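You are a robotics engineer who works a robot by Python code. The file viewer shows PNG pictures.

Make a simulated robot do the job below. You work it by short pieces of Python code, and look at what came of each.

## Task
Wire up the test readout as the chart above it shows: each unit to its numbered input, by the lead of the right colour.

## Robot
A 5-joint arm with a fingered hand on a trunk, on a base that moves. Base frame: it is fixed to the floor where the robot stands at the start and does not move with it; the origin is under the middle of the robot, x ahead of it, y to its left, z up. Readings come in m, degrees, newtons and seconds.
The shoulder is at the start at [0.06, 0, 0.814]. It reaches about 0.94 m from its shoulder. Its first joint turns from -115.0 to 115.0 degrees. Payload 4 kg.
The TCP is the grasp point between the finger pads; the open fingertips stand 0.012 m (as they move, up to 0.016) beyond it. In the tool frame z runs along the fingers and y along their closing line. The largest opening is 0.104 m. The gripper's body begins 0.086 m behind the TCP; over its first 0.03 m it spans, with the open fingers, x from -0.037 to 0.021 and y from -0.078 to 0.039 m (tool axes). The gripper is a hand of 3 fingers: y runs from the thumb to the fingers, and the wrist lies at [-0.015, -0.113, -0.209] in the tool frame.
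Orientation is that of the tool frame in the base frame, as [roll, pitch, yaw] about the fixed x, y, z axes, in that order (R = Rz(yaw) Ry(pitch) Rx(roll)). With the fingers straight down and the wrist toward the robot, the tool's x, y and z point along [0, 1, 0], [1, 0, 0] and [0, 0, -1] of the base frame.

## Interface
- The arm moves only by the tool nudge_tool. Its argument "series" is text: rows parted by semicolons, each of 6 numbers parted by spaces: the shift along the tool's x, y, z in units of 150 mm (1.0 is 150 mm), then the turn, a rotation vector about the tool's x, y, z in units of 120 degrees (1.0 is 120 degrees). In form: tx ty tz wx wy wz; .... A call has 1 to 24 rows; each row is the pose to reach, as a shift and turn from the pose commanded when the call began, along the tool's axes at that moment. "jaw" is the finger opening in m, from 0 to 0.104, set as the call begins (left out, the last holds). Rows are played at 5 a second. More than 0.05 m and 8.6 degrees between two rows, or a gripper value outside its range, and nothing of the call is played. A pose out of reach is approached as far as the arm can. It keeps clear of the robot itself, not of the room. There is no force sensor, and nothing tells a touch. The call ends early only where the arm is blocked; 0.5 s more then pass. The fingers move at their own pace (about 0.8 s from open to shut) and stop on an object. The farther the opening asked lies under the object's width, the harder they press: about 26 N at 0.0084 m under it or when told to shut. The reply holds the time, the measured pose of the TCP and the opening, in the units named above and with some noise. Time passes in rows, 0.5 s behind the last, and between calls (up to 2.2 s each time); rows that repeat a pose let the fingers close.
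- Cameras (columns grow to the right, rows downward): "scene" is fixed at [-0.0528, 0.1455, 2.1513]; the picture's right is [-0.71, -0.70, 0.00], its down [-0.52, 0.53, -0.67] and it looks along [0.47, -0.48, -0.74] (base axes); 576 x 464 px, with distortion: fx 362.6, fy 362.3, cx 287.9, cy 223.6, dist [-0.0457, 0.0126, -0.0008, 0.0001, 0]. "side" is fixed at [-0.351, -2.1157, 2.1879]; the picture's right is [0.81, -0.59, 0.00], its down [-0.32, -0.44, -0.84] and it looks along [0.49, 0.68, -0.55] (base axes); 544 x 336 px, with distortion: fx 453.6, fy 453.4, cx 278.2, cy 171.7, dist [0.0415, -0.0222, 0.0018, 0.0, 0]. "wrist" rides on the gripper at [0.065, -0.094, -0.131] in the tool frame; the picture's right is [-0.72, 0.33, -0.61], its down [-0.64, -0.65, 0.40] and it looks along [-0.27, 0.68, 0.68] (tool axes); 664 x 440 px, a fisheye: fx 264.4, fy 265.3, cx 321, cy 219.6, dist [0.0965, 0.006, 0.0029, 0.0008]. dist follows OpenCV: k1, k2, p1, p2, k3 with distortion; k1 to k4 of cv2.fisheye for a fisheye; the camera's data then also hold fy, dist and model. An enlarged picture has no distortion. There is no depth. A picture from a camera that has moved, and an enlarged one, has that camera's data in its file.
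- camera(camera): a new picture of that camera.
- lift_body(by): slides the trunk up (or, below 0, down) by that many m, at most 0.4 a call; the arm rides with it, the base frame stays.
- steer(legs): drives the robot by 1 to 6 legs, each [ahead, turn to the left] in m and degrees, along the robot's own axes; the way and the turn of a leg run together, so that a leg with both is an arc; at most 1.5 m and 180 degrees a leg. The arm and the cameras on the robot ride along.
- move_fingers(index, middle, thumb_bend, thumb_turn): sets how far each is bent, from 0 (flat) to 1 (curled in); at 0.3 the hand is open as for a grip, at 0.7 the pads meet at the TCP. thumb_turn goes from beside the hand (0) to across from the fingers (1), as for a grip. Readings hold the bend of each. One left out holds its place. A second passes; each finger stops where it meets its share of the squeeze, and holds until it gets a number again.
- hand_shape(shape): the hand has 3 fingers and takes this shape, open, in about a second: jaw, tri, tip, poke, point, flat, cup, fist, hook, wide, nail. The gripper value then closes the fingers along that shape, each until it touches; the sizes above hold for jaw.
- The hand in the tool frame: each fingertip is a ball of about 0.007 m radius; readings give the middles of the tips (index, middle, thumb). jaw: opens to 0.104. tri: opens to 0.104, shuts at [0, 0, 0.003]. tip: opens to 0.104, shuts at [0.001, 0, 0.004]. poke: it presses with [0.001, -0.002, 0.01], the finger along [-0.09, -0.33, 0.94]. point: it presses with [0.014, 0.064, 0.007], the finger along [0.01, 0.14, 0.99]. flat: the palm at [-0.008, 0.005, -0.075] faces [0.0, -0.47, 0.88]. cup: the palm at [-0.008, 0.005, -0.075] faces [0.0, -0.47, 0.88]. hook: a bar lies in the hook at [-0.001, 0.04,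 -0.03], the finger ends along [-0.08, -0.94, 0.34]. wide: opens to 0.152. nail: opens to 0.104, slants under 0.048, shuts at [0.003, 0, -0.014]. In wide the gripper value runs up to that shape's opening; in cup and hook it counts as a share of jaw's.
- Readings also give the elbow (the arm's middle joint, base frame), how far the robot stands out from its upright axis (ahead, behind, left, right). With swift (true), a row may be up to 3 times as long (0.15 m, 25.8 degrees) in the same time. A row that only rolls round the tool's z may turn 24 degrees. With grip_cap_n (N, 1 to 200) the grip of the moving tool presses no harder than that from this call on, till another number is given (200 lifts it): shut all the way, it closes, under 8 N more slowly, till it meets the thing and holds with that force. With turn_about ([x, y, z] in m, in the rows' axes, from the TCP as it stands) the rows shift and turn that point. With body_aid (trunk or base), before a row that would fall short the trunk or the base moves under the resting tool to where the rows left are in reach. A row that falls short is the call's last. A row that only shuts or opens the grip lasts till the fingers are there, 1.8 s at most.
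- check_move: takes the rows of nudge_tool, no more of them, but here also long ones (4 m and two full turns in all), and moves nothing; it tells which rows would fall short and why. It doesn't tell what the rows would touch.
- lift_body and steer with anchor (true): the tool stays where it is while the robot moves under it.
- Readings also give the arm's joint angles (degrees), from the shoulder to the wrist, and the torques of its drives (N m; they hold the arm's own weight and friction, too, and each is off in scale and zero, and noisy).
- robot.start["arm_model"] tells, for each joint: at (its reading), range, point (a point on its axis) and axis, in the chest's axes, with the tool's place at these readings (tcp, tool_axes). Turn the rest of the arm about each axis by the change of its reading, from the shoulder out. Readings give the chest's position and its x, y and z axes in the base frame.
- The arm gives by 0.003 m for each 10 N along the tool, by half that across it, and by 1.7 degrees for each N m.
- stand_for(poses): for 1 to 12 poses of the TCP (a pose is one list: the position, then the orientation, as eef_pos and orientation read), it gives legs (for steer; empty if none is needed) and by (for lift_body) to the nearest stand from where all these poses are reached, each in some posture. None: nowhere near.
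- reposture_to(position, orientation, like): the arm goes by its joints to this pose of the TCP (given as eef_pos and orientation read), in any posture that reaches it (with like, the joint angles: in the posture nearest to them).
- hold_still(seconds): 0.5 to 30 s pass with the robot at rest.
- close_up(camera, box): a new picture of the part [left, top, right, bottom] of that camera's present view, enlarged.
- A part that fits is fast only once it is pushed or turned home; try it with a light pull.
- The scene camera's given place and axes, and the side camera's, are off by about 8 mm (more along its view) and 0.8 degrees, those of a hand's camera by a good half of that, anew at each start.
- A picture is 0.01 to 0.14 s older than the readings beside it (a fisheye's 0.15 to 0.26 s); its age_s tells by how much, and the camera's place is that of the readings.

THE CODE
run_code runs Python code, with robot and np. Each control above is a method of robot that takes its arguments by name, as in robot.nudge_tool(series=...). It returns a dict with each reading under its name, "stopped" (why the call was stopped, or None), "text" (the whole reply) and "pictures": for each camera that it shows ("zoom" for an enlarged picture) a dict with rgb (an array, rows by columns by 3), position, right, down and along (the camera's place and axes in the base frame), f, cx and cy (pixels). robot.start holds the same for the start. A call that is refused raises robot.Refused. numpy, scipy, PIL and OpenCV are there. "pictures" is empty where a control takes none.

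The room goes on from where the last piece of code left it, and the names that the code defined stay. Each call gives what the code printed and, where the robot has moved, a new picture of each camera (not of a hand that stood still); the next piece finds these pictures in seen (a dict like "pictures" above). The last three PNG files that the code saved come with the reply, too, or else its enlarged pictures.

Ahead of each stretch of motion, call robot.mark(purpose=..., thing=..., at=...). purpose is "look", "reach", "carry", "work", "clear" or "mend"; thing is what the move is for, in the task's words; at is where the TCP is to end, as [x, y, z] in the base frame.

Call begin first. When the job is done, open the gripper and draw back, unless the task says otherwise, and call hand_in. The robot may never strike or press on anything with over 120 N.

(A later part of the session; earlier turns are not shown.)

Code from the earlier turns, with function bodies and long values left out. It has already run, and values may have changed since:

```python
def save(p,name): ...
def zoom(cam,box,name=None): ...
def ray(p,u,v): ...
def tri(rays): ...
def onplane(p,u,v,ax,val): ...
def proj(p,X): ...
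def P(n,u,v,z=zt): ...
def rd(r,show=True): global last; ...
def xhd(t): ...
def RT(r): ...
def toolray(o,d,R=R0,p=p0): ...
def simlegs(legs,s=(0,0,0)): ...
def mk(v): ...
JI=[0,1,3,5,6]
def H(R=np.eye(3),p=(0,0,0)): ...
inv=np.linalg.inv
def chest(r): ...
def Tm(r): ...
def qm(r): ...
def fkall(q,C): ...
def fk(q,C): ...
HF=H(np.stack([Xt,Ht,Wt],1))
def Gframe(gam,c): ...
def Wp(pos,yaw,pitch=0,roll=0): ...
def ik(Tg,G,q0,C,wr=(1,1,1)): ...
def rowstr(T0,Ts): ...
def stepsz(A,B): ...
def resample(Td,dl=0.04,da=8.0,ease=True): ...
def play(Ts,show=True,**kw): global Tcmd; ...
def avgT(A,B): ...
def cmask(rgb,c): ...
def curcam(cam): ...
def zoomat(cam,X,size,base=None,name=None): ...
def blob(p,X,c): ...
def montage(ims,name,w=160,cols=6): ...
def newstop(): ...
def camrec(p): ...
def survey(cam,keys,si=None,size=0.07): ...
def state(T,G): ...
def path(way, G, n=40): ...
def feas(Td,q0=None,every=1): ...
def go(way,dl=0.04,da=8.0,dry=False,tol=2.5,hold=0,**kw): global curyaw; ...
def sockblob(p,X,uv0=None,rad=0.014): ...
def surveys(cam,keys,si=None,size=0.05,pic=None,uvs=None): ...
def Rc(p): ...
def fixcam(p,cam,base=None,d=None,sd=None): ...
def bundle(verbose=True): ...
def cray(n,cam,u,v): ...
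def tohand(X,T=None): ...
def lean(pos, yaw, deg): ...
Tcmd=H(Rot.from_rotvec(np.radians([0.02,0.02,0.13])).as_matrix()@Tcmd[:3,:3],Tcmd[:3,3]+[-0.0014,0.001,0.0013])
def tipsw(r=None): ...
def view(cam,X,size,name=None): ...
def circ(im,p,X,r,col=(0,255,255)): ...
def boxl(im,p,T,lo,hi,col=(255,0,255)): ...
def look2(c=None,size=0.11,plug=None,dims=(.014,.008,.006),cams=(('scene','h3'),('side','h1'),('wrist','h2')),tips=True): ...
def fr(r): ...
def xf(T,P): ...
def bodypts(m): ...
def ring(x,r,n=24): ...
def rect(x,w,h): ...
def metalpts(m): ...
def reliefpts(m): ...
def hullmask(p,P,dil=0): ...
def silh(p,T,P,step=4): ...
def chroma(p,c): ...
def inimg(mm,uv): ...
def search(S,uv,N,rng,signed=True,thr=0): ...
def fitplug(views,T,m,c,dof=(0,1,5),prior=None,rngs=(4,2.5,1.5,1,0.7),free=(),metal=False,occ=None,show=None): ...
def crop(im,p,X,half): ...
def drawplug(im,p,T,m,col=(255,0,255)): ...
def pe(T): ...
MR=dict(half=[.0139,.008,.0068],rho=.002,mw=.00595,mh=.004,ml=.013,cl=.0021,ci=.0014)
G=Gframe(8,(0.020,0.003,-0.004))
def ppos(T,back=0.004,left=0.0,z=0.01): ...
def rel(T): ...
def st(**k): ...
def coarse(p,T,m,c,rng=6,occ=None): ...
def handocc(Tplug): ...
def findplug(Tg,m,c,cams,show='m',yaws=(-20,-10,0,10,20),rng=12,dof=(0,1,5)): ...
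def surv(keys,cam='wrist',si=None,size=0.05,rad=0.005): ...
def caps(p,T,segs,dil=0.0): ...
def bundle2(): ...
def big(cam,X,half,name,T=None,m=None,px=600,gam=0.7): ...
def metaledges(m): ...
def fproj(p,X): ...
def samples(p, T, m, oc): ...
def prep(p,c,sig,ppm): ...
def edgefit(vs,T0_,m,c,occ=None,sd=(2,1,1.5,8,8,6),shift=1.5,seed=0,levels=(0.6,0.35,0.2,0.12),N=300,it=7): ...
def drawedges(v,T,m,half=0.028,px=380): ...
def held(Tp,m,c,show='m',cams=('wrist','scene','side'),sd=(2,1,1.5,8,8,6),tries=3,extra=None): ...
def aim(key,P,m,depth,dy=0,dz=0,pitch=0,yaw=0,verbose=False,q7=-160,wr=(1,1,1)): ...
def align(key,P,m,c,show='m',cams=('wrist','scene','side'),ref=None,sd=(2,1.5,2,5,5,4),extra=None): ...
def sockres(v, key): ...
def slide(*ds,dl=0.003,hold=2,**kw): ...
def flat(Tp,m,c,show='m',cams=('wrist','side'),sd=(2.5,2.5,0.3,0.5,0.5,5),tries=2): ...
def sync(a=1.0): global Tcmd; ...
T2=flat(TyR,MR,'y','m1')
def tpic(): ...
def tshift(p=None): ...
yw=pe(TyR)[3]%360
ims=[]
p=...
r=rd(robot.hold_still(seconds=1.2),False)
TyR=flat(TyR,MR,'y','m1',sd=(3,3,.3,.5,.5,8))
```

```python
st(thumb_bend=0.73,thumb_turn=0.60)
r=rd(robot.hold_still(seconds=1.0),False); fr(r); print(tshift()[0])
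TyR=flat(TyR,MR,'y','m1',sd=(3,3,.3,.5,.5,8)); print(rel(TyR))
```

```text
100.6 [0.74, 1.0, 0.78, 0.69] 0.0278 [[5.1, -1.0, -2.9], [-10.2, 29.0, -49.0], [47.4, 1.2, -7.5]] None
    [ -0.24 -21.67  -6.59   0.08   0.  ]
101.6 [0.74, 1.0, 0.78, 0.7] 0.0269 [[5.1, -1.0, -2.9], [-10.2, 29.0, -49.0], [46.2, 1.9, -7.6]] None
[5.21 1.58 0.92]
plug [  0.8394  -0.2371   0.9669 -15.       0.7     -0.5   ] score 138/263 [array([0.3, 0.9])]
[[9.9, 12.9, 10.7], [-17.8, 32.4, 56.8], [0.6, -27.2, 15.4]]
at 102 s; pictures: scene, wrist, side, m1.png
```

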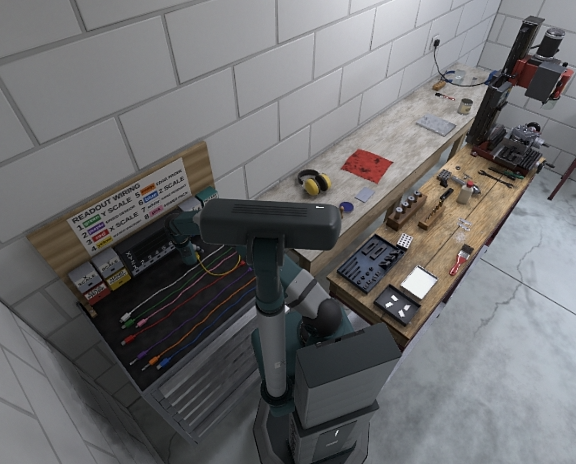

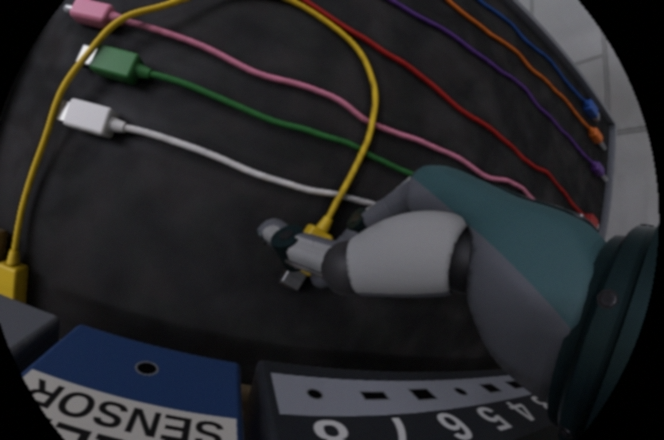

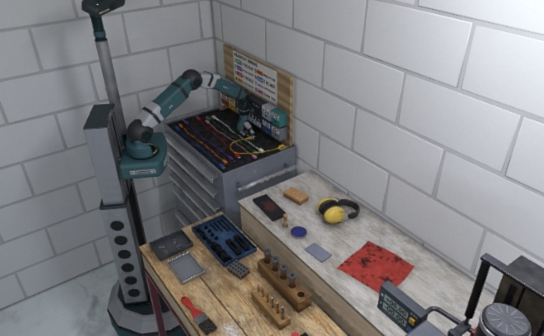

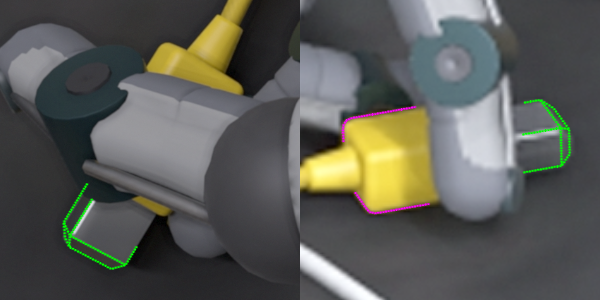

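```python
sync(); yw=pe(TyR)[3]%360
go([(*ppos(TyR,back=-0.002,left=0.001,z=0.0112),yw),(*ppos(TyR,back=0.004,left=0.0003,z=0.0100),yw)],dl=0.003,hold=0)
st(thumb_bend=0.745,thumb_turn=0.665)
r=rd(robot.hold_still(seconds=0.6),False); fr(r); print(tshift()[0],rel(TyR))
st(thumb_turn=0.72); ims=[]; p=tpic(); print(tshift(p)[0]); ims.append(p['rgb'])
for i in range(2):
    r=rd(robot.hold_still(seconds=0.6),False); fr(r); p=tpic(); print('    ',np.array(r['joint torques'])[JI],tshift(p)[0]); ims.append(p['rgb'])
montage([(255*(i/255.)**0.7).astype(np.uint8) for i in ims],'m',w=280,cols=4); print(rel(TyR))
```

```text
t 103.1 meas-cmd mm [ 0.5  1.1 -1.2] deg [-0.05  0.13 -0.3 ] q [ -36.1   53.9   72.9   53.2 -148.5] tau [ -0.67 -22.12  -6.51   0.14   0.07] chest z 1.2139
104.0 [0.74, 1.0, 0.78, 0.77] 0.0195 [[5.1, -1.0, -2.9], [-10.2, 29.0, -49.0], [40.3, 1.7, -4.6]] None
    [ -0.44 -21.3   -6.36   0.08   0.02]
104.6 [0.74, 1.0, 0.78, 0.77] 0.0195 [[5.1, -1.0, -2.9], [-10.2, 29.0, -49.0], [40.3, 1.7, -4.6]] None
[ 0.08 -0.07  0.96] [[3.5, 17.0, 8.1], [-24.6, 36.0, 54.2], [-4.2, -17.5, 9.8]]
105.9 [0.74, 1.0, 0.73, 0.78] 0.015 [[5.1, -1.0, -2.9], [-10.2, 29.0, -49.0], [35.1, -1.3, -6.0]] None
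    [ -0.51 -21.37  -6.28   0.15   0.03]
[-2.35 -5.26  0.79]
106.5 [0.74, 1.0, 0.74, 0.78] 0.0162 [[5.1, -1.0, -2.9], [-10.2, 29.0, -49.0], [35.8, 2.7, -3.7]] None
     [ -0.32 -20.8   -6.25  -0.02   0.1 ] [-2.56  1.07  0.91]
107.1 [0.74, 1.0, 0.8, 0.79] 0.0177 [[5.1, 0.5, -0.9], [-10.2, 29.0, -49.0], [37.4, 6.5, -2.6]] None
     [ -0.47 -20.92  -6.3    0.25   0.04] [-2.54 -1.87  0.74]
[[2.0, 17.1, 6.2], [-24.6, 35.8, 54.4], [-8.4, -14.0, 8.0]]
at 107 s; pictures: scene, wrist, side, m.png
```

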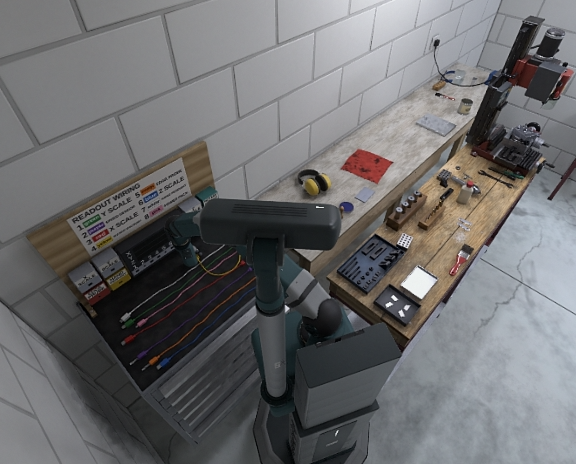

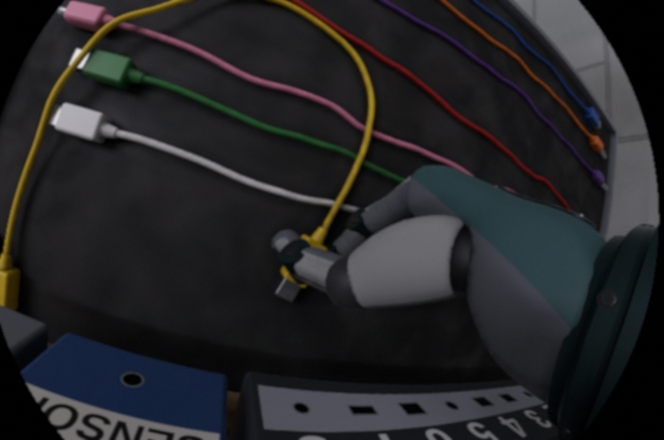

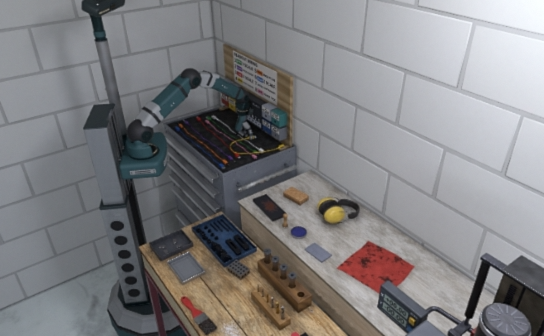

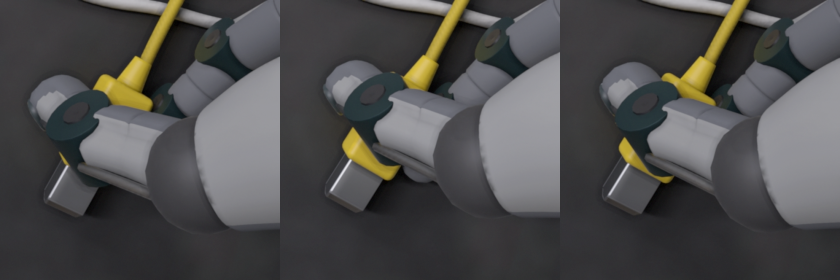

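```python
def watch(n=2,dt=0.6):
    ims=[]; p=tpic(); print('    img',tshift(p)[0]); ims.append(p['rgb'])
    for i in range(n):
        r=rd(robot.hold_still(seconds=dt),False); fr(r); p=tpic(); print('    ',np.array(r['joint torques'])[JI],tshift(p)[0]); ims.append(p['rgb'])
    montage([(255*(i/255.)**0.7).astype(np.uint8) for i in ims],'m',w=240,cols=4)
st(middle=0.96); watch(3,0.5)
```

```text
108.4 [0.74, 0.96, 0.77, 0.8] 0.0156 [[5.0, -0.9, -3.4], [-10.4, 23.4, -47.0], [35.4, 2.8, -4.9]] None
    [ -0.62 -20.2   -5.83   0.28   0.03]
    img [-3.44 -2.11  0.88]
109.0 [0.74, 0.96, 0.73, 0.79] 0.0163 [[6.4, -1.7, -3.5], [-10.4, 23.4, -47.0], [37.3, 1.1, -6.9]] None
     [ -0.3  -21.16  -6.81   0.03   0.04] [-2.62 -1.8   0.79]
109.6 [0.74, 0.96, 0.79, 0.8] 0.0181 [[4.9, -0.1, -2.9], [-10.4, 23.4, -47.0], [36.4, 8.4, -4.7]] None
     [ -0.5  -20.83  -6.27   0.06   0.06] [-1.97  5.23  0.78]
110.1 [0.74, 0.96, 0.77, 0.81] 0.0151 [[4.9, -0.1, -2.9], [-10.4, 23.4, -47.0], [35.1, 1.0, -4.2]] None
     [ -0.29 -21.76  -6.37   0.02   0.03] [-2.5  -1.32  0.86]
at 110 s; pictures: scene, wrist, side, m.png
```

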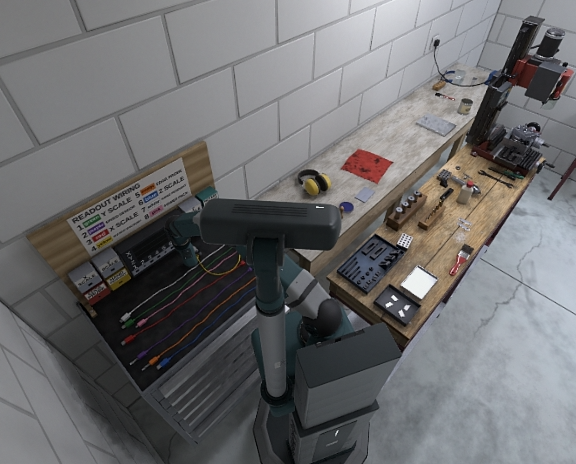

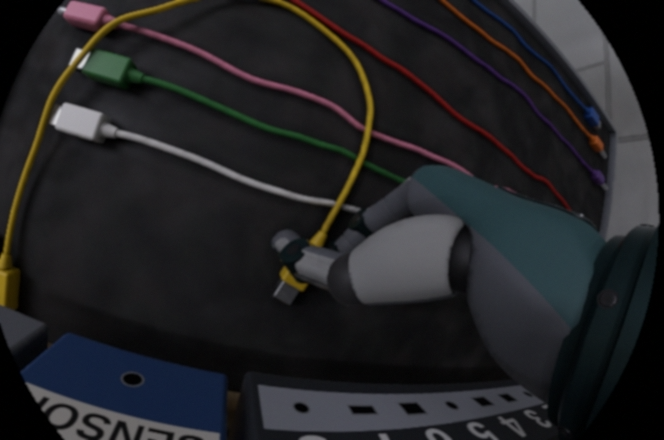

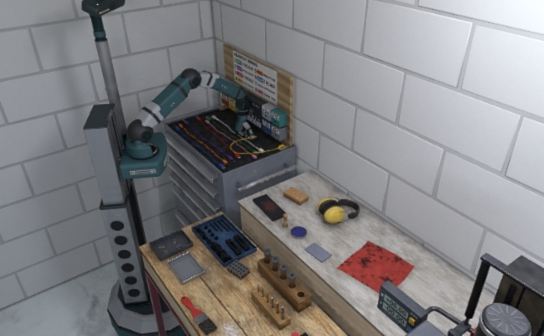

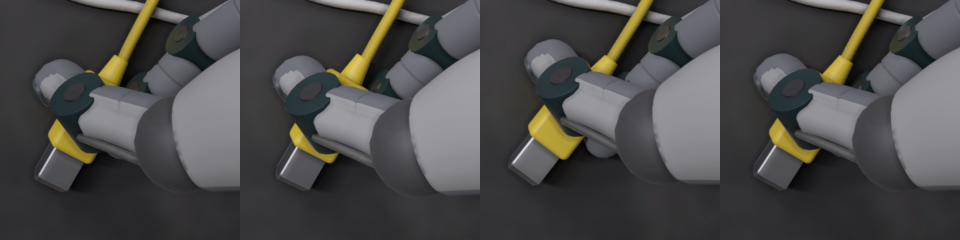

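```python
st(thumb_bend=0.70,thumb_turn=0.60,middle=1.0)
slide((0,0,0.014),dl=0.005,hold=0); fr(last)
st(index=0.748,thumb_bend=0.745,thumb_turn=0.725)
r=rd(robot.hold_still(seconds=0.6),False); fr(r); print(tshift()[0])
TyR=flat(TyR,MR,'y','m1',sd=(3,3,.3,.5,.5,8)); print(rel(TyR))
```

```text
111.3 [0.74, 1.0, 0.73, 0.69] 0.0294 [[4.9, -0.1, -2.9], [-10.1, 29.5, -51.1], [49.0, -4.4, -10.1]] None
    [ -0.44 -21.33  -6.56   0.09   0.01]
t 112.2 meas-cmd mm [ 0.8  0.9 -0.5] deg [-0.05  0.13 -0.1 ] q [ -36.1   52.5   73.    54.6 -148.5] tau [ -0.61 -20.64  -6.67   0.16   0.07] chest z 1.2139
112.2 [0.74, 1.0, 0.75, 0.69] 0.029 [[4.9, -0.1, -2.9], [-10.1, 29.5, -51.1], [48.6, -2.6, -9.7]] None
113.1 [0.74, 1.0, 0.74, 0.8] 0.0122 [[4.9, -0.1, -2.9], [-10.1, 29.5, -51.1], [33.6, 0.4, -3.8]] None
    [ -0.34 -21.29  -6.48   0.08   0.03]
113.7 [0.74, 1.0, 0.74, 0.8] 0.0122 [[4.9, -0.1, -2.9], [-10.1, 29.5, -51.1], [33.6, 0.4, -3.8]] None
[-5.2  -1.74  0.68]
plug [  0.8437  -0.2363   0.9668 -13.9      0.7     -0.6   ] score 252/416 [array([-0.4,  0.8])]
[[-2.0, 14.0, 22.1], [-29.3, 33.0, 70.3], [-7.0, -14.3, 23.0]]
at 114 s; pictures: scene, wrist, side, m1.png
```

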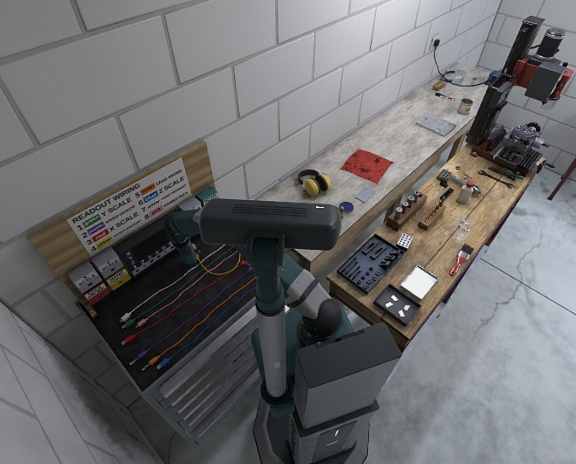

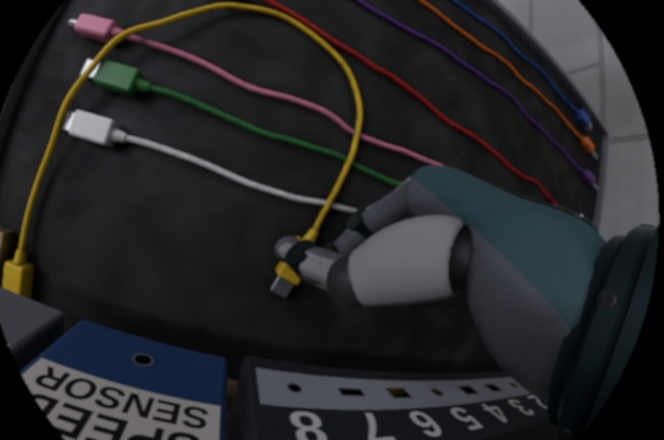

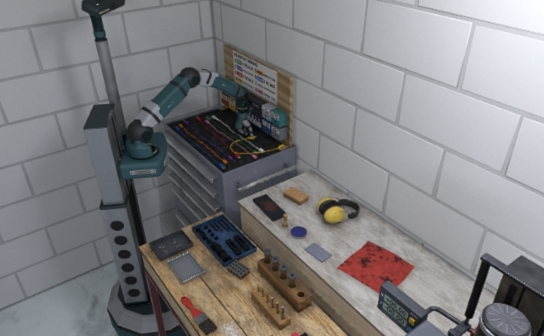

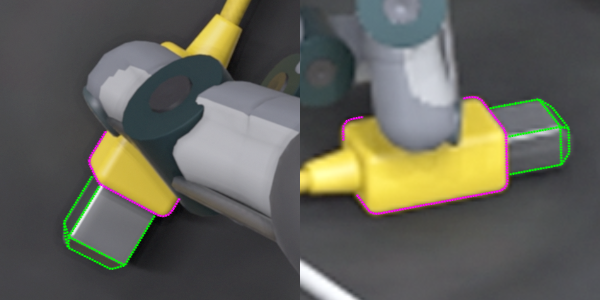

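```python
robot.mark(purpose='reach',thing='yellow lead, plug',at=[0.845,-0.218,0.967])
Ry=TyR[:3,:3]
slide(Ry@[0.0045,-0.0004,-0.002],(0,0,-0.0115),dl=0.0023); fr(last); print(rel(TyR)); watch(2,0.5)
T2=held(TyR,MR,'y','m1',cams=('wrist','side'),sd=(2,2,1.5,8,8,8)); print(rel(T2))
```

```text
t 116.2 meas-cmd mm [ 0.8  0.1 -0.2] deg [-0.05  0.13 -0.1 ] q [ -35.9   54.4   71.8   53.9 -148.8] tau [ -0.5  -21.16  -6.37  -0.01   0.08] chest z 1.2139
116.2 [0.75, 1.0, 0.77, 0.79] 0.0159 [[4.6, -2.2, -3.8], [-10.1, 29.5, -51.1], [36.0, 0.8, -4.1]] None
[[4.7, 12.8, 10.0], [-24.7, 32.0, 57.3], [-3.3, -17.7, 10.4]]
    img [-2.86 -0.43  0.71]
116.7 [0.74, 1.0, 0.75, 0.79] 0.017 [[4.8, -0.8, -4.4], [-10.1, 29.5, -51.1], [36.5, 3.1, -6.1]] None
     [ -0.3  -21.19  -6.15  -0.01   0.07] [-2.07  0.34  0.82]
117.2 [0.74, 1.0, 0.78, 0.81] 0.0152 [[5.0, -0.3, -2.0], [-10.1, 29.5, -51.1], [35.1, 0.9, -3.7]] None
     [ -0.53 -21.41  -6.37   0.02   0.04] [-2.75 -0.96  0.75]
plug [  0.8412  -0.236    0.9676 -12.6      0.5     -1.    ] score 181/321 in G [ 0.0003  0.0011 -0.0033  2.5     0.4    -1.    ] [array([1. , 1.2])] others [(176, [-12.6, 0.6, -1.0]), (176, [-12.6, 0.5, -1.1])]
[[5.6, 13.0, 8.3], [-21.3, 32.5, 57.4], [-1.1, -16.4, 10.1]]
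at 117 s; pictures: scene, wrist, side, m.png, m1.png
```

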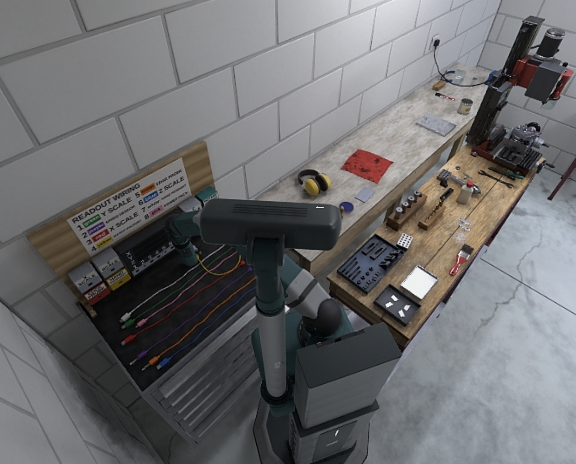

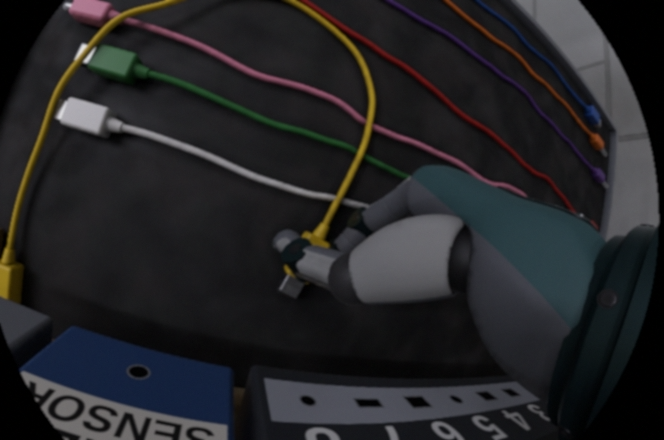

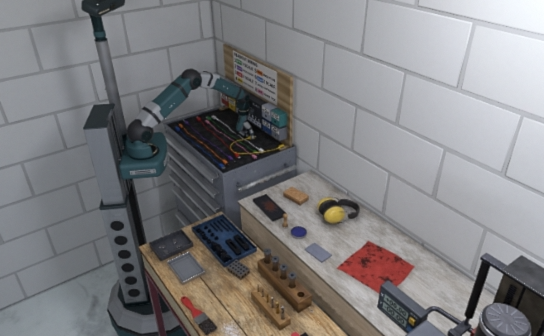

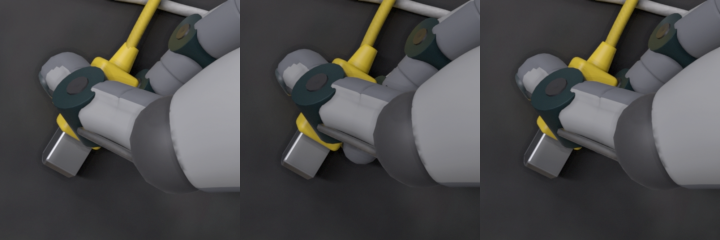

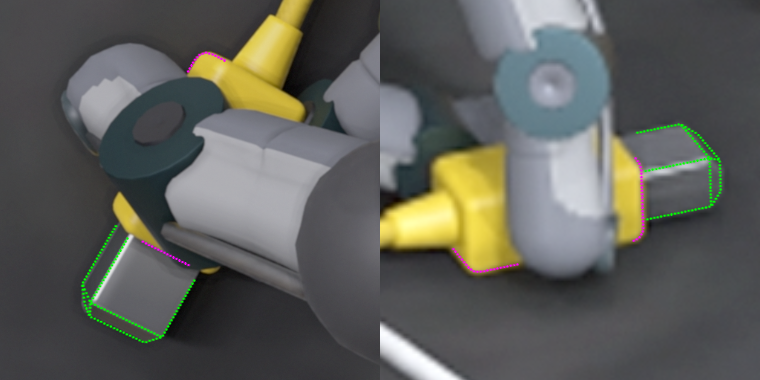

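```python
robot.mark(purpose='carry',thing='yellow lead to input 4',at=[0.858,-0.093,1.028])
P0=inv(Tm(last)@G)@T2
slide((0,0,0.012),(-0.005,0,0.008),dl=0.005,hold=0); fr(last); watch(2,0.5)
T3=held(Tm(last)@G@P0,MR,'y','m1',cams=('wrist','side'),sd=(2,2,3,8,8,8)); print(rel(T3))
```

```text
t 118.7 meas-cmd mm [ 1.7  0.2 -1.1] deg [ 0.   0.  -0.1] q [ -36.    51.8   73.3   55.  -148.6] tau [ -0.19 -20.64  -6.86   0.16   0.04] chest z 1.2139
118.7 [0.74, 1.0, 0.75, 0.8] 0.0124 [[4.5, -0.6, -2.8], [-10.1, 29.5, -51.1], [32.9, 0.3, -3.9]] None
    img [-4.93 -1.25  0.68]
119.2 [0.74, 1.0, 0.75, 0.79] 0.0124 [[4.5, -0.6, -2.8], [-10.1, 29.5, -51.1], [32.4, -1.0, -2.7]] None
     [ -0.2  -20.78  -6.65   0.09   0.05] [-5.04 -2.03  0.68]
119.7 [0.74, 1.0, 0.74, 0.79] 0.0124 [[4.5, -0.6, -2.8], [-10.1, 29.5, -51.1], [32.4, -1.0, -2.7]] None
     [ -0.38 -21.11  -6.62   0.05   0.04] [-5.06 -1.57  0.69]
side hidden 0.07
plug [  0.8416  -0.2387   0.9789 -13.       7.4     -4.3   ] score 82/169 in G [ 0.0053 -0.0002 -0.0109  2.2     7.3    -4.2   ] [] others [(79, [-14.2, 10.0, -4.1]), (78, [-10.9, 12.0, 3.8])]
[[-0.2, 14.2, 28.0], [-33.1, 30.6, 76.3], [-4.7, -13.2, 28.0]]
at 120 s; pictures: scene, wrist, side, m.png, m1.png
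```

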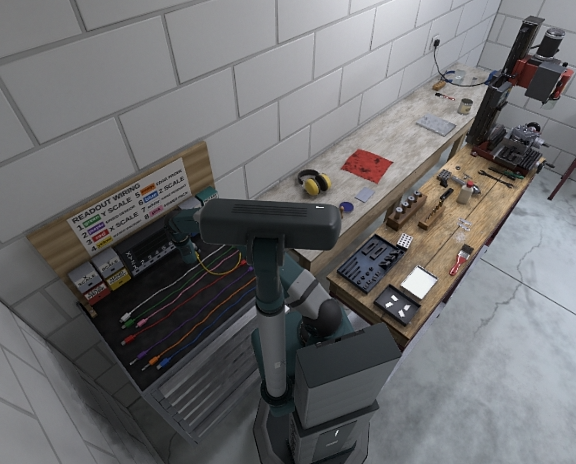

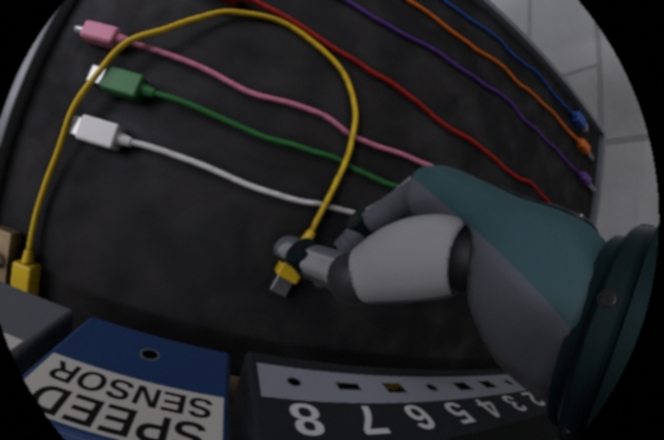

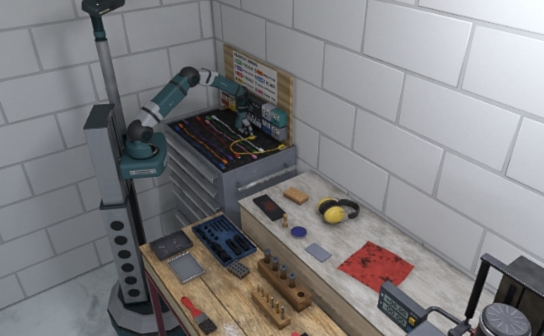

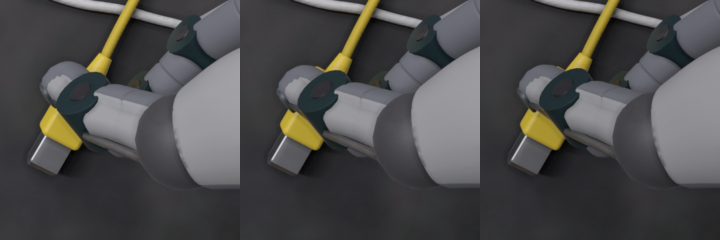

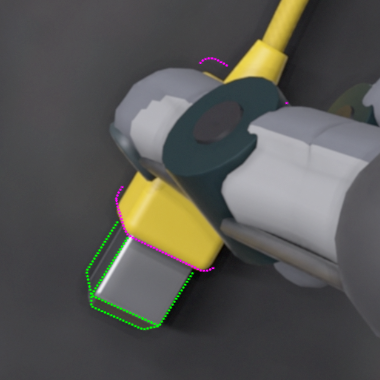

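```python
robot.mark(purpose='mend',thing='yellow lead: pinch again',at=[0.845,-0.218,0.967])
st(thumb_bend=0.745,thumb_turn=0.68); st(thumb_turn=0.71); print(tshift()[0])
TyR=flat(T2,MR,'y','m1',sd=(3,3,.3,.5,.5,8)); print(rel(TyR))
def peg(T,ax=3.0,hz=9.5):
    v=np.array(rel(T)); d=np.array([ax-v[0,0],-(v[0,1]+v[2,1]+1)/2,0])/1000; dz=(hz-v[2,2])/1000
    slide(T[:3,:3]@d+[0,0,min(0,(21-v[2,2])/1000)],(0,0,dz-min(0,(21-v[2,2])/1000)),dl=0.003,hold=0); fr(last); print(rel(T))
peg(TyR); watch(2,0.5)
```

```text
120.6 [0.74, 1.0, 0.76, 0.77] 0.0177 [[4.5, -0.6, -2.8], [-10.1, 29.5, -51.1], [38.0, 0.8, -4.8]] None
    [ -0.32 -21.02  -6.58   0.05   0.03]
121.5 [0.74, 1.0, 0.77, 0.78] 0.0145 [[4.5, -0.6, -2.8], [-10.1, 29.5, -51.1], [35.0, 0.3, -3.4]] None
    [ -0.41 -21.13  -6.62   0.06   0.03]
[-3.17 -1.62  0.74]
plug [  0.8444  -0.2363   0.9674 -12.8      0.7     -1.    ] score 245/411 [array([-0.1,  1.8])]
[[-1.4, 11.7, 28.0], [-28.8, 30.6, 76.3], [-7.8, -18.1, 28.6]]
t 123.6 meas-cmd mm [ 1.1  1.1 -0.5] deg [-0.05  0.13 -0.2 ] q [ -36.1   54.4   71.7   54.  -148.6] tau [ -0.47 -20.59  -5.97   0.13   0.03] chest z 1.2139
123.6 [0.74, 1.0, 0.74, 0.79] 0.0163 [[4.5, -0.6, -2.8], [-10.1, 29.5, -51.1], [36.3, 4.6, -5.6]] None
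[[2.3, 15.5, 9.5], [-25.1, 34.5, 57.8], [-8.5, -14.9, 12.3]]
    img [-2.45 -0.93  0.78]
124.2 [0.74, 1.0, 0.77, 0.79] 0.0182 [[4.8, 0.4, -4.0], [-10.1, 29.5, -51.1], [36.6, 10.6, -4.9]] None
     [ -0.45 -20.74  -6.13   0.01   0.08] [-1.89  9.11  0.75]
124.8 [0.74, 1.0, 0.77, 0.78] 0.018 [[4.3, -1.3, -1.8], [-10.1, 29.5, -51.1], [37.9, 2.5, -5.9]] None
     [ -0.34 -21.86  -6.53   0.09   0.07] [-0.32  0.28  0.84]
at 125 s; pictures: scene, wrist, side, m1.png, m.png
```

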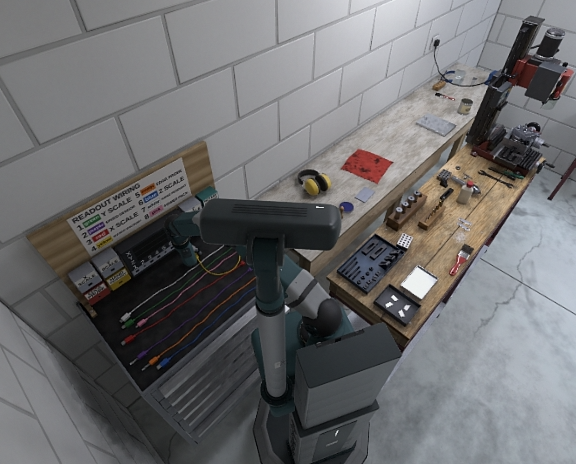

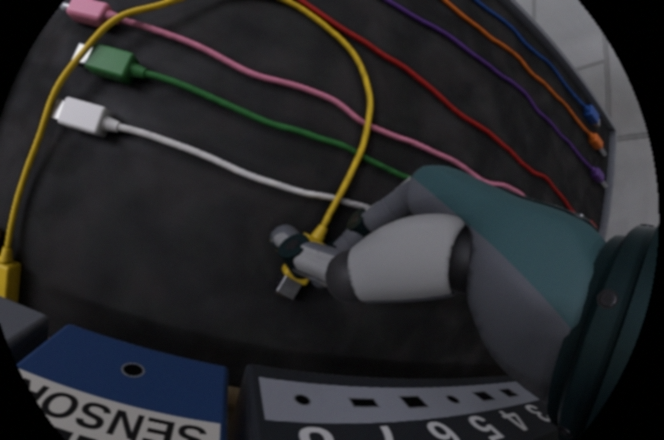

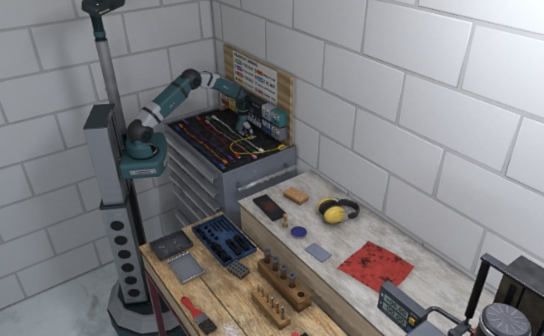

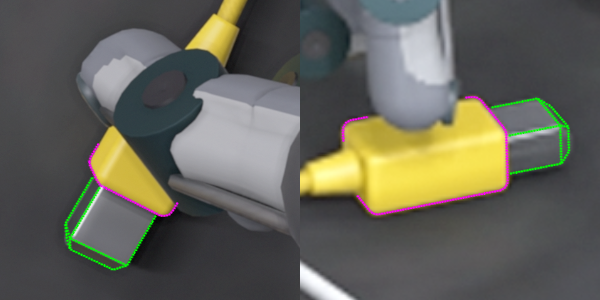

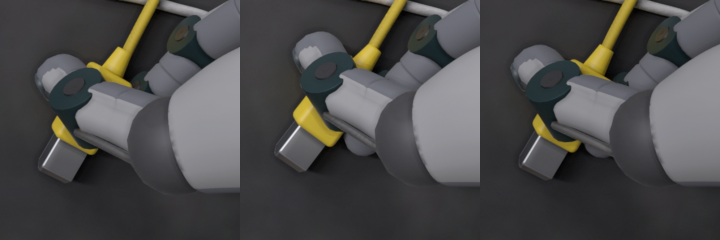

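```python
play([Tcmd]*2,grip_cap_n=5); fr(last); watch(3,0.5)
```

```text
t 125.7 meas-cmd mm [ 1.3  1.3 -0.7] deg [ 0.   0.  -0.1] q [ -36.1   54.4   71.7   53.9 -148.5] tau [ -0.4  -21.63  -6.51   0.1    0.03] chest z 1.2139
125.7 [0.74, 1.0, 0.74, 0.78] 0.017 [[4.3, -1.3, -1.8], [-10.1, 29.5, -51.1], [37.0, 1.5, -6.0]] None
    img [-2.49 -4.11  0.75]
126.2 [0.74, 1.0, 0.74, 0.78] 0.017 [[4.3, -1.3, -1.8], [-10.1, 29.5, -51.1], [36.6, 3.2, -5.7]] None
     [ -0.41 -21.2   -6.4    0.1    0.05] [-1.81 -1.49  0.76]
126.7 [0.74, 1.0, 0.75, 0.79] 0.0177 [[4.3, -1.3, -1.8], [-10.1, 29.5, -51.1], [36.8, 3.6, -4.8]] None
     [ -0.42 -21.24  -6.41   0.08   0.04] [-1.57  0.93  0.76]
127.2 [0.74, 1.0, 0.75, 0.79] 0.0177 [[4.3, -1.3, -1.8], [-10.1, 29.5, -51.1], [36.8, 3.6, -4.8]] None
     [ -0.23 -21.38  -6.44   0.09   0.05] [-1.65  1.    0.76]
at 127 s; pictures: scene, wrist, side, m.png
```

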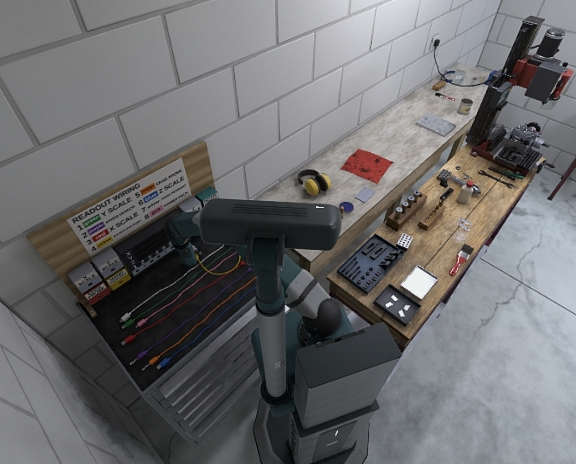

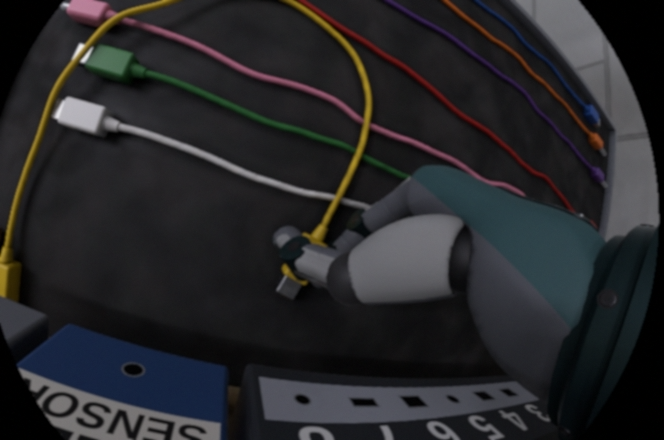

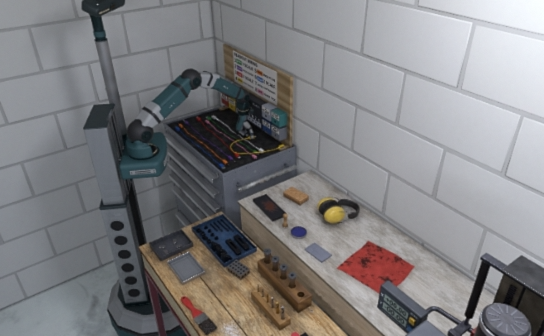

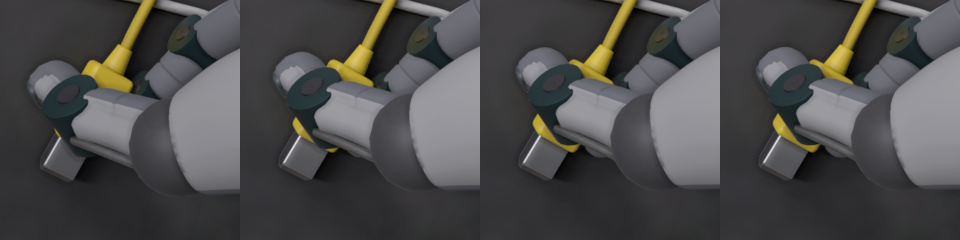

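```python
robot.mark(purpose='carry',thing='yellow lead to input 4',at=[0.858,-0.093,1.028])
T2=held(TyR,MR,'y','m1',cams=('wrist','side'),sd=(2,2,1,5,5,8),tries=2); print(rel(T2)); P0=inv(Tm(last)@G)@T2
slide((0,0,0.012),(-0.005,0,0.008),dl=0.005,hold=0); fr(last); watch(1,0.5)
T3=held(Tm(last)@G@P0,MR,'y','m1',cams=('wrist','side'),sd=(2,2,3,8,8,8),tries=2); print(rel(T3))
```

```text
plug [  0.8444  -0.2358   0.9667 -13.9      0.2     -1.    ] score 230/393 in G [ 0.0037 -0.0006 -0.0045  1.2     0.2    -1.    ] [array([-1.8,  0.8])] others [(227, [-13.8, 0.3, -1.0])]
[[3.0, 15.4, 8.4], [-25.2, 33.7, 57.7], [-7.0, -15.9, 11.4]]
t 128.5 meas-cmd mm [ 1.6  0.8 -0.2] deg [ 0.   0.  -0.1] q [ -36.2   51.6   73.3   55.1 -148.5] tau [ -0.27 -20.53  -6.77   0.15   0.05] chest z 1.2139
128.5 [0.74, 1.0, 0.76, 0.79] 0.0174 [[4.3, -1.3, -1.8], [-10.1, 29.5, -51.1], [36.8, 3.6, -4.8]] None
    img [-1.76  1.69  0.8 ]
129.0 [0.74, 1.0, 0.76, 0.79] 0.0174 [[4.3, -1.3, -1.8], [-10.1, 29.5, -51.1], [36.8, 3.6, -4.8]] None
     [ -0.34 -20.88  -6.72   0.09   0.03] [-1.76  1.54  0.8 ]
plug [ 0.8406 -0.2332  0.9784 -1.2     1.2     2.1   ] score 100/380 in G [ 0.0036  0.0026 -0.0129 13.9     1.2     2.1   ] [array([-5.2,  4.2])] others [(97, [-0.3, 1.8, 2.9])]
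[[5.4, 11.7, 28.5], [-18.7, 38.3, 77.8], [-11.3, -16.5, 31.5]]
at 129 s; pictures: scene, wrist, side, m.png, m1.png
```

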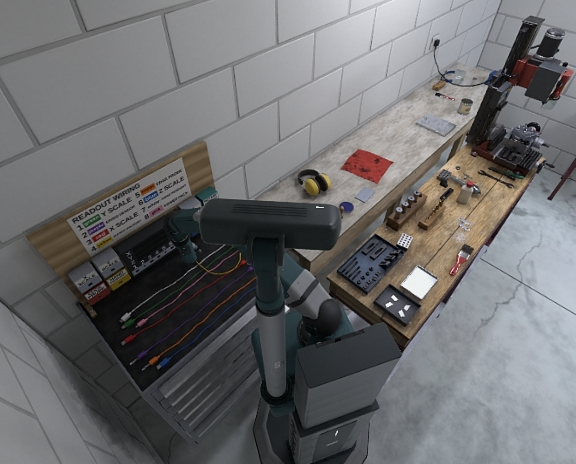

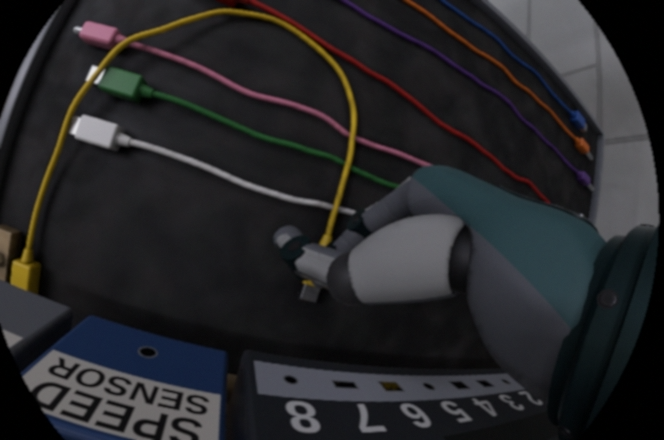

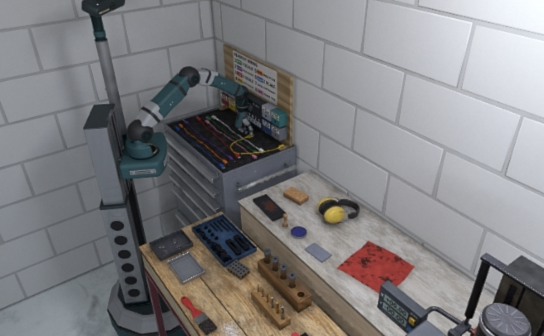

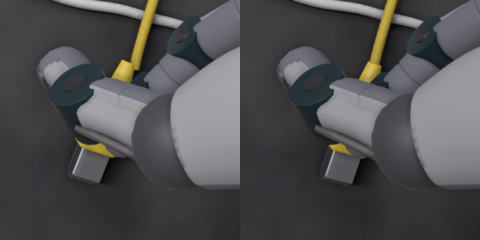

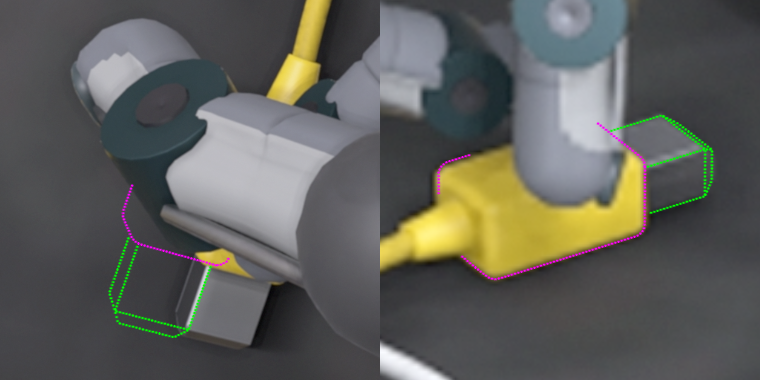

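```python
robot.mark(purpose='look',thing='thumb path for a key grip on the plugs',at=[0.81,-0.218,1.03])
slide((-0.03,0,0.04),dl=0.02,hold=0)
TH=[]
for b,t in[(0.75,0.3),(0.85,0.3),(0.95,0.3)]:
    rd(robot.move_fingers(index=0.80,thumb_bend=b,thumb_turn=t),False); fr(last)
    for i in range(4):
        a=xhd(last['fingertips'])[2]; rd(robot.hold_still(seconds=0.7),False); 
        if np.linalg.norm(xhd(last['fingertips'])[2]-a)<0.002: break
    print(b,t,end=' -> '); fr(last); TH.append((b,t,xhd(last['fingertips'])[2]))
    big('side',xf(Tm(last)@HF,[0.02,0.02,-0.03])[0],0.07,'t%d'%len(TH),px=360)
```

```text
t 130.1 meas-cmd mm [ 0.6 -0.6 -0.5] deg [ 0.   0.  -0.1] q [ -36.6   43.2   81.9   54.9 -148.1] tau [ -0.15 -19.15  -6.77   0.15   0.09] chest z 1.2139
131.3 [0.75, 1.0, 0.77, 0.79] 0.018 [[4.7, -1.8, -5.9], [-10.1, 29.5, -51.1], [37.6, 7.3, -4.9]] None
0.75 0.3 -> 132.0 [0.76, 1.0, 0.77, 0.79] 0.0186 [[5.1, -1.5, -9.1], [-10.1, 29.5, -51.1], [37.6, 7.3, -4.9]] None
133.3 [0.78, 1.0, 0.87, 0.8] 0.0228 [[4.9, -1.7, -12.8], [-10.1, 29.5, -51.1], [36.1, 16.6, -2.5]] None
0.85 0.3 -> 134.0 [0.79, 1.0, 0.87, 0.8] 0.0236 [[5.1, -1.6, -15.3], [-10.1, 29.5, -51.1], [36.1, 16.6, -2.5]] None
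135.1 [0.8, 1.0, 0.96, 0.75] 0.0302 [[5.2, -1.1, -18.7], [-10.1, 29.5, -51.1], [32.0, 30.6, -0.4]] None
0.95 0.3 -> 135.8 [0.8, 1.0, 0.97, 0.75] 0.0305 [[5.2, -1.1, -18.7], [-10.1, 29.5, -51.1], [31.7, 31.5, -0.4]] None
at 136 s; pictures: scene, wrist, side, t1.png, t2.png, t3.png
```

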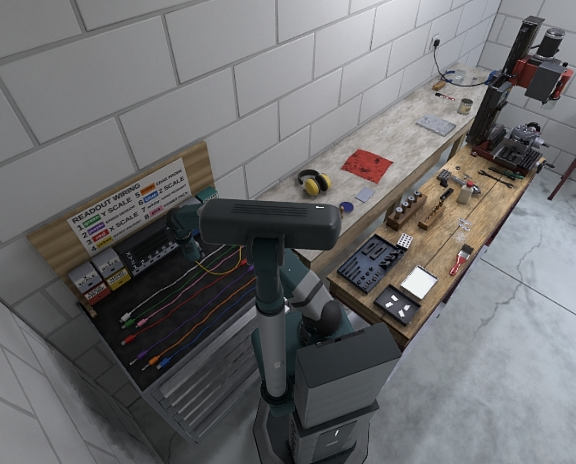

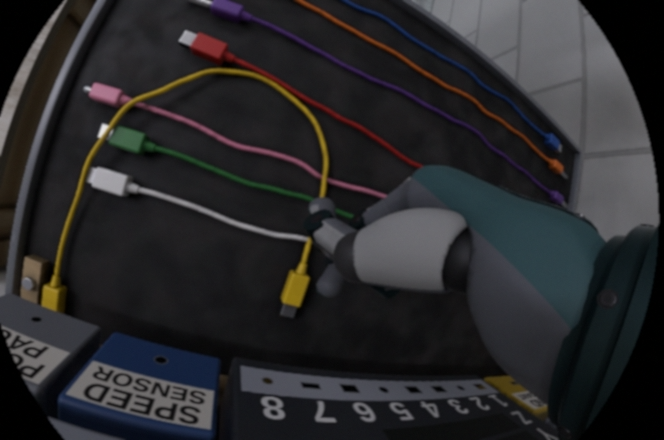

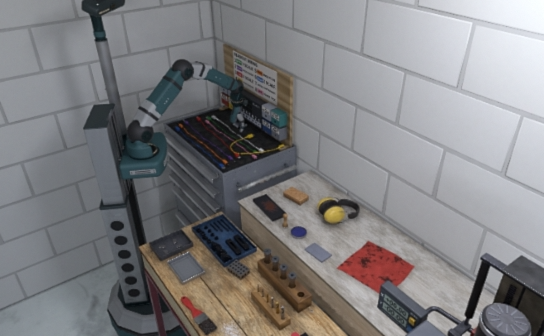

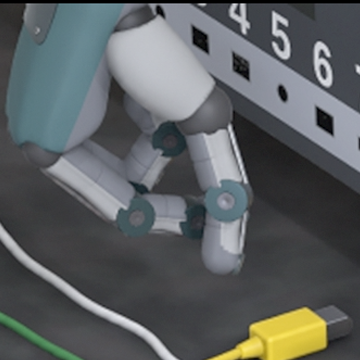

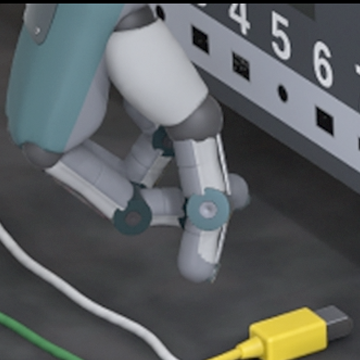

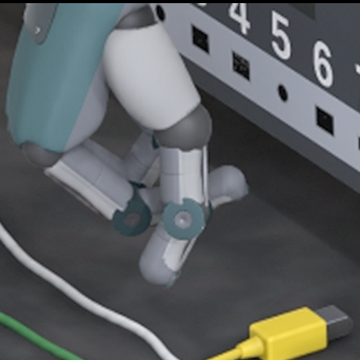

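```python
play([Tcmd],grip_cap_n=200); fr(last)
def settle(**k):
    rd(robot.move_fingers(**k),False); fr(last)
    for i in range(5):
        a=xhd(last['fingertips']); rd(robot.hold_still(seconds=0.7),False)
        if np.abs(xhd(last['fingertips'])-a).max()<0.0015: break
    print(k,end=' -> '); fr(last)
for i,(b,t) in enumerate([(0.80,0.3),(0.90,0.3),(1.0,0.3)]):
    settle(thumb_bend=b,thumb_turn=t); TH.append((b,t,xhd(last['fingertips'])[2]))
    big('side',xf(Tm(last)@HF,[0.03,0.02,-0.03])[0],0.07,'t%d'%i,px=300)
```

```text
t 136.5 meas-cmd mm [ 0.8 -0.7 -0.6] deg [-0.11  0.26 -0.2 ] q [ -36.5   43.3   81.8   55.  -148.1] tau [ -0.4  -19.5   -6.56   0.07   0.06] chest z 1.2139
136.5 [0.8, 1.0, 1.0, 0.75] 0.0355 [[5.2, -1.1, -18.7], [-10.1, 29.5, -51.1], [28.7, 40.5, -4.0]] None
137.8 [0.8, 1.0, 0.85, 0.73] 0.0281 [[5.2, -1.1, -18.7], [-10.1, 29.5, -51.1], [40.1, 18.1, -4.5]] None
{'thumb_bend': 0.8, 'thumb_turn': 0.3} -> 139.2 [0.8, 1.0, 0.86, 0.75] 0.027 [[5.2, -1.1, -18.7], [-10.1, 29.5, -51.1], [40.4, 15.4, -3.5]] None
140.4 [0.8, 1.0, 0.96, 0.75] 0.0309 [[5.2, -1.1, -18.7], [-10.1, 29.5, -51.1], [30.0, 33.6, -2.5]] None
{'thumb_bend': 0.9, 'thumb_turn': 0.3} -> 143.9 [0.8, 1.0, 0.96, 0.23] 0.0498 [[5.2, -1.1, -18.7], [-10.1, 29.5, -51.1], [48.9, 46.3, -11.3]] None
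144.7 [0.8, 1.0, 1.0, 0.19] 0.0514 [[5.2, -1.1, -18.7], [-10.1, 29.5, -51.1], [36.2, 57.7, -11.8]] None
{'thumb_bend': 1.0, 'thumb_turn': 0.3} -> 145.4 [0.8, 1.0, 1.0, 0.19] 0.0514 [[5.2, -1.1, -18.7], [-10.1, 29.5, -51.1], [35.7, 58.3, -13.3]] None
at 145 s; pictures: scene, wrist, side, t0.png, t1.png, t2.png
```

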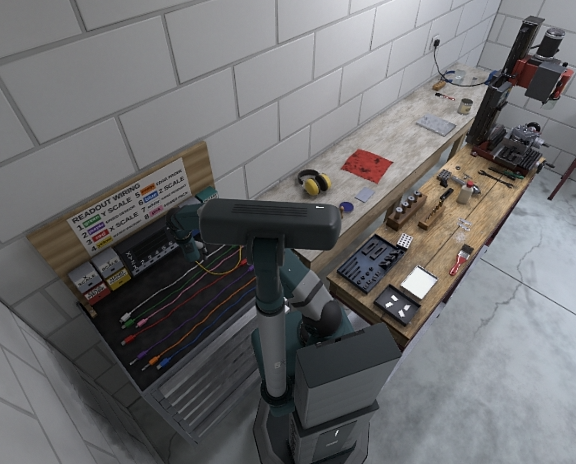

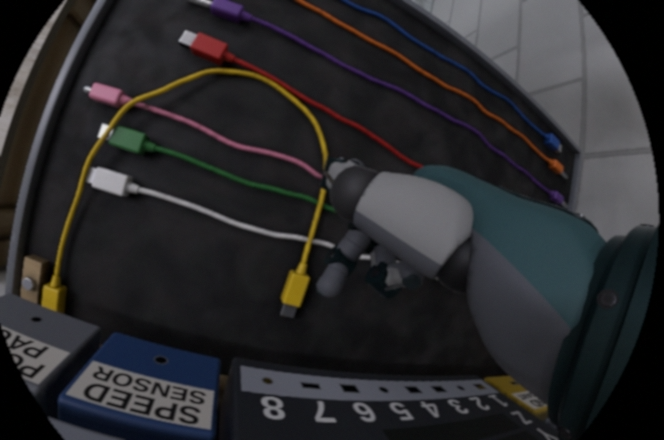

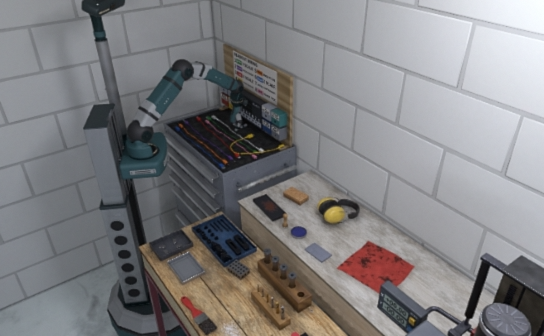

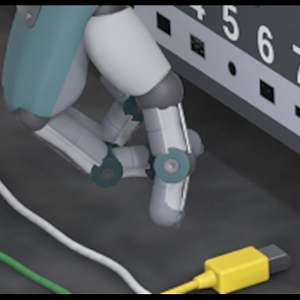

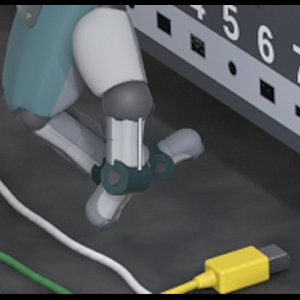

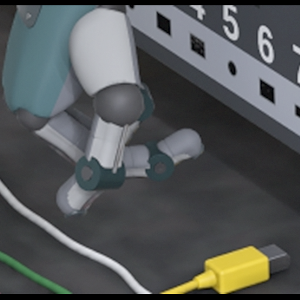

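```python
robot.mark(purpose='reach',thing='yellow lead, plug',at=[0.84,-0.215,0.96])
settle(index=0.77,thumb_bend=0.48,thumb_turn=0.76)
settle(index=0.787)
TyR=findplug(Wp([0.845,-0.225,0.9674],0),MR,'y',('side',),yaws=(-10,0,10),show=None)
TyR=flat(TyR,MR,'y','m1'); print(rel(TyR))
big('side',xf(Tm(last)@HF,[0.02,0.0,-0.02])[0],0.05,'t1',px=400)
```

```text
146.7 [0.77, 1.0, 0.44, 0.3] 0.0676 [[4.8, -2.2, -10.8], [-10.1, 29.5, -51.1], [82.7, 1.8, -39.5]] None
{'index': 0.77, 'thumb_bend': 0.48, 'thumb_turn': 0.76} -> 148.8 [0.77, 1.0, 0.42, 0.82] 0.0274 [[4.8, -2.2, -10.8], [-10.1, 29.5, -51.1], [34.5, -29.7, -24.4]] None
149.6 [0.78, 1.0, 0.42, 0.82] 0.0272 [[4.7, -0.7, -13.4], [-10.1, 29.5, -51.1], [34.5, -29.7, -24.4]] None
{'index': 0.787} -> 150.3 [0.78, 1.0, 0.42, 0.82] 0.0271 [[4.7, -0.7, -13.4], [-10.1, 29.5, -51.1], [34.5, -29.7, -24.4]] None
found [ 0.8418 -0.2206  0.9674 -2.3     0.      0.    ] err 0.01
plug [ 0.8433 -0.2181  0.9673 -1.9     0.3     0.2   ] score 191/425 [array([0.5, 1.4])]
[[-28.5, -6.3, 80.0], [-51.4, 18.6, 117.7], [-12.3, -44.5, 91.0]]
at 150 s; pictures: scene, wrist, side, m1.png, t1.png
```

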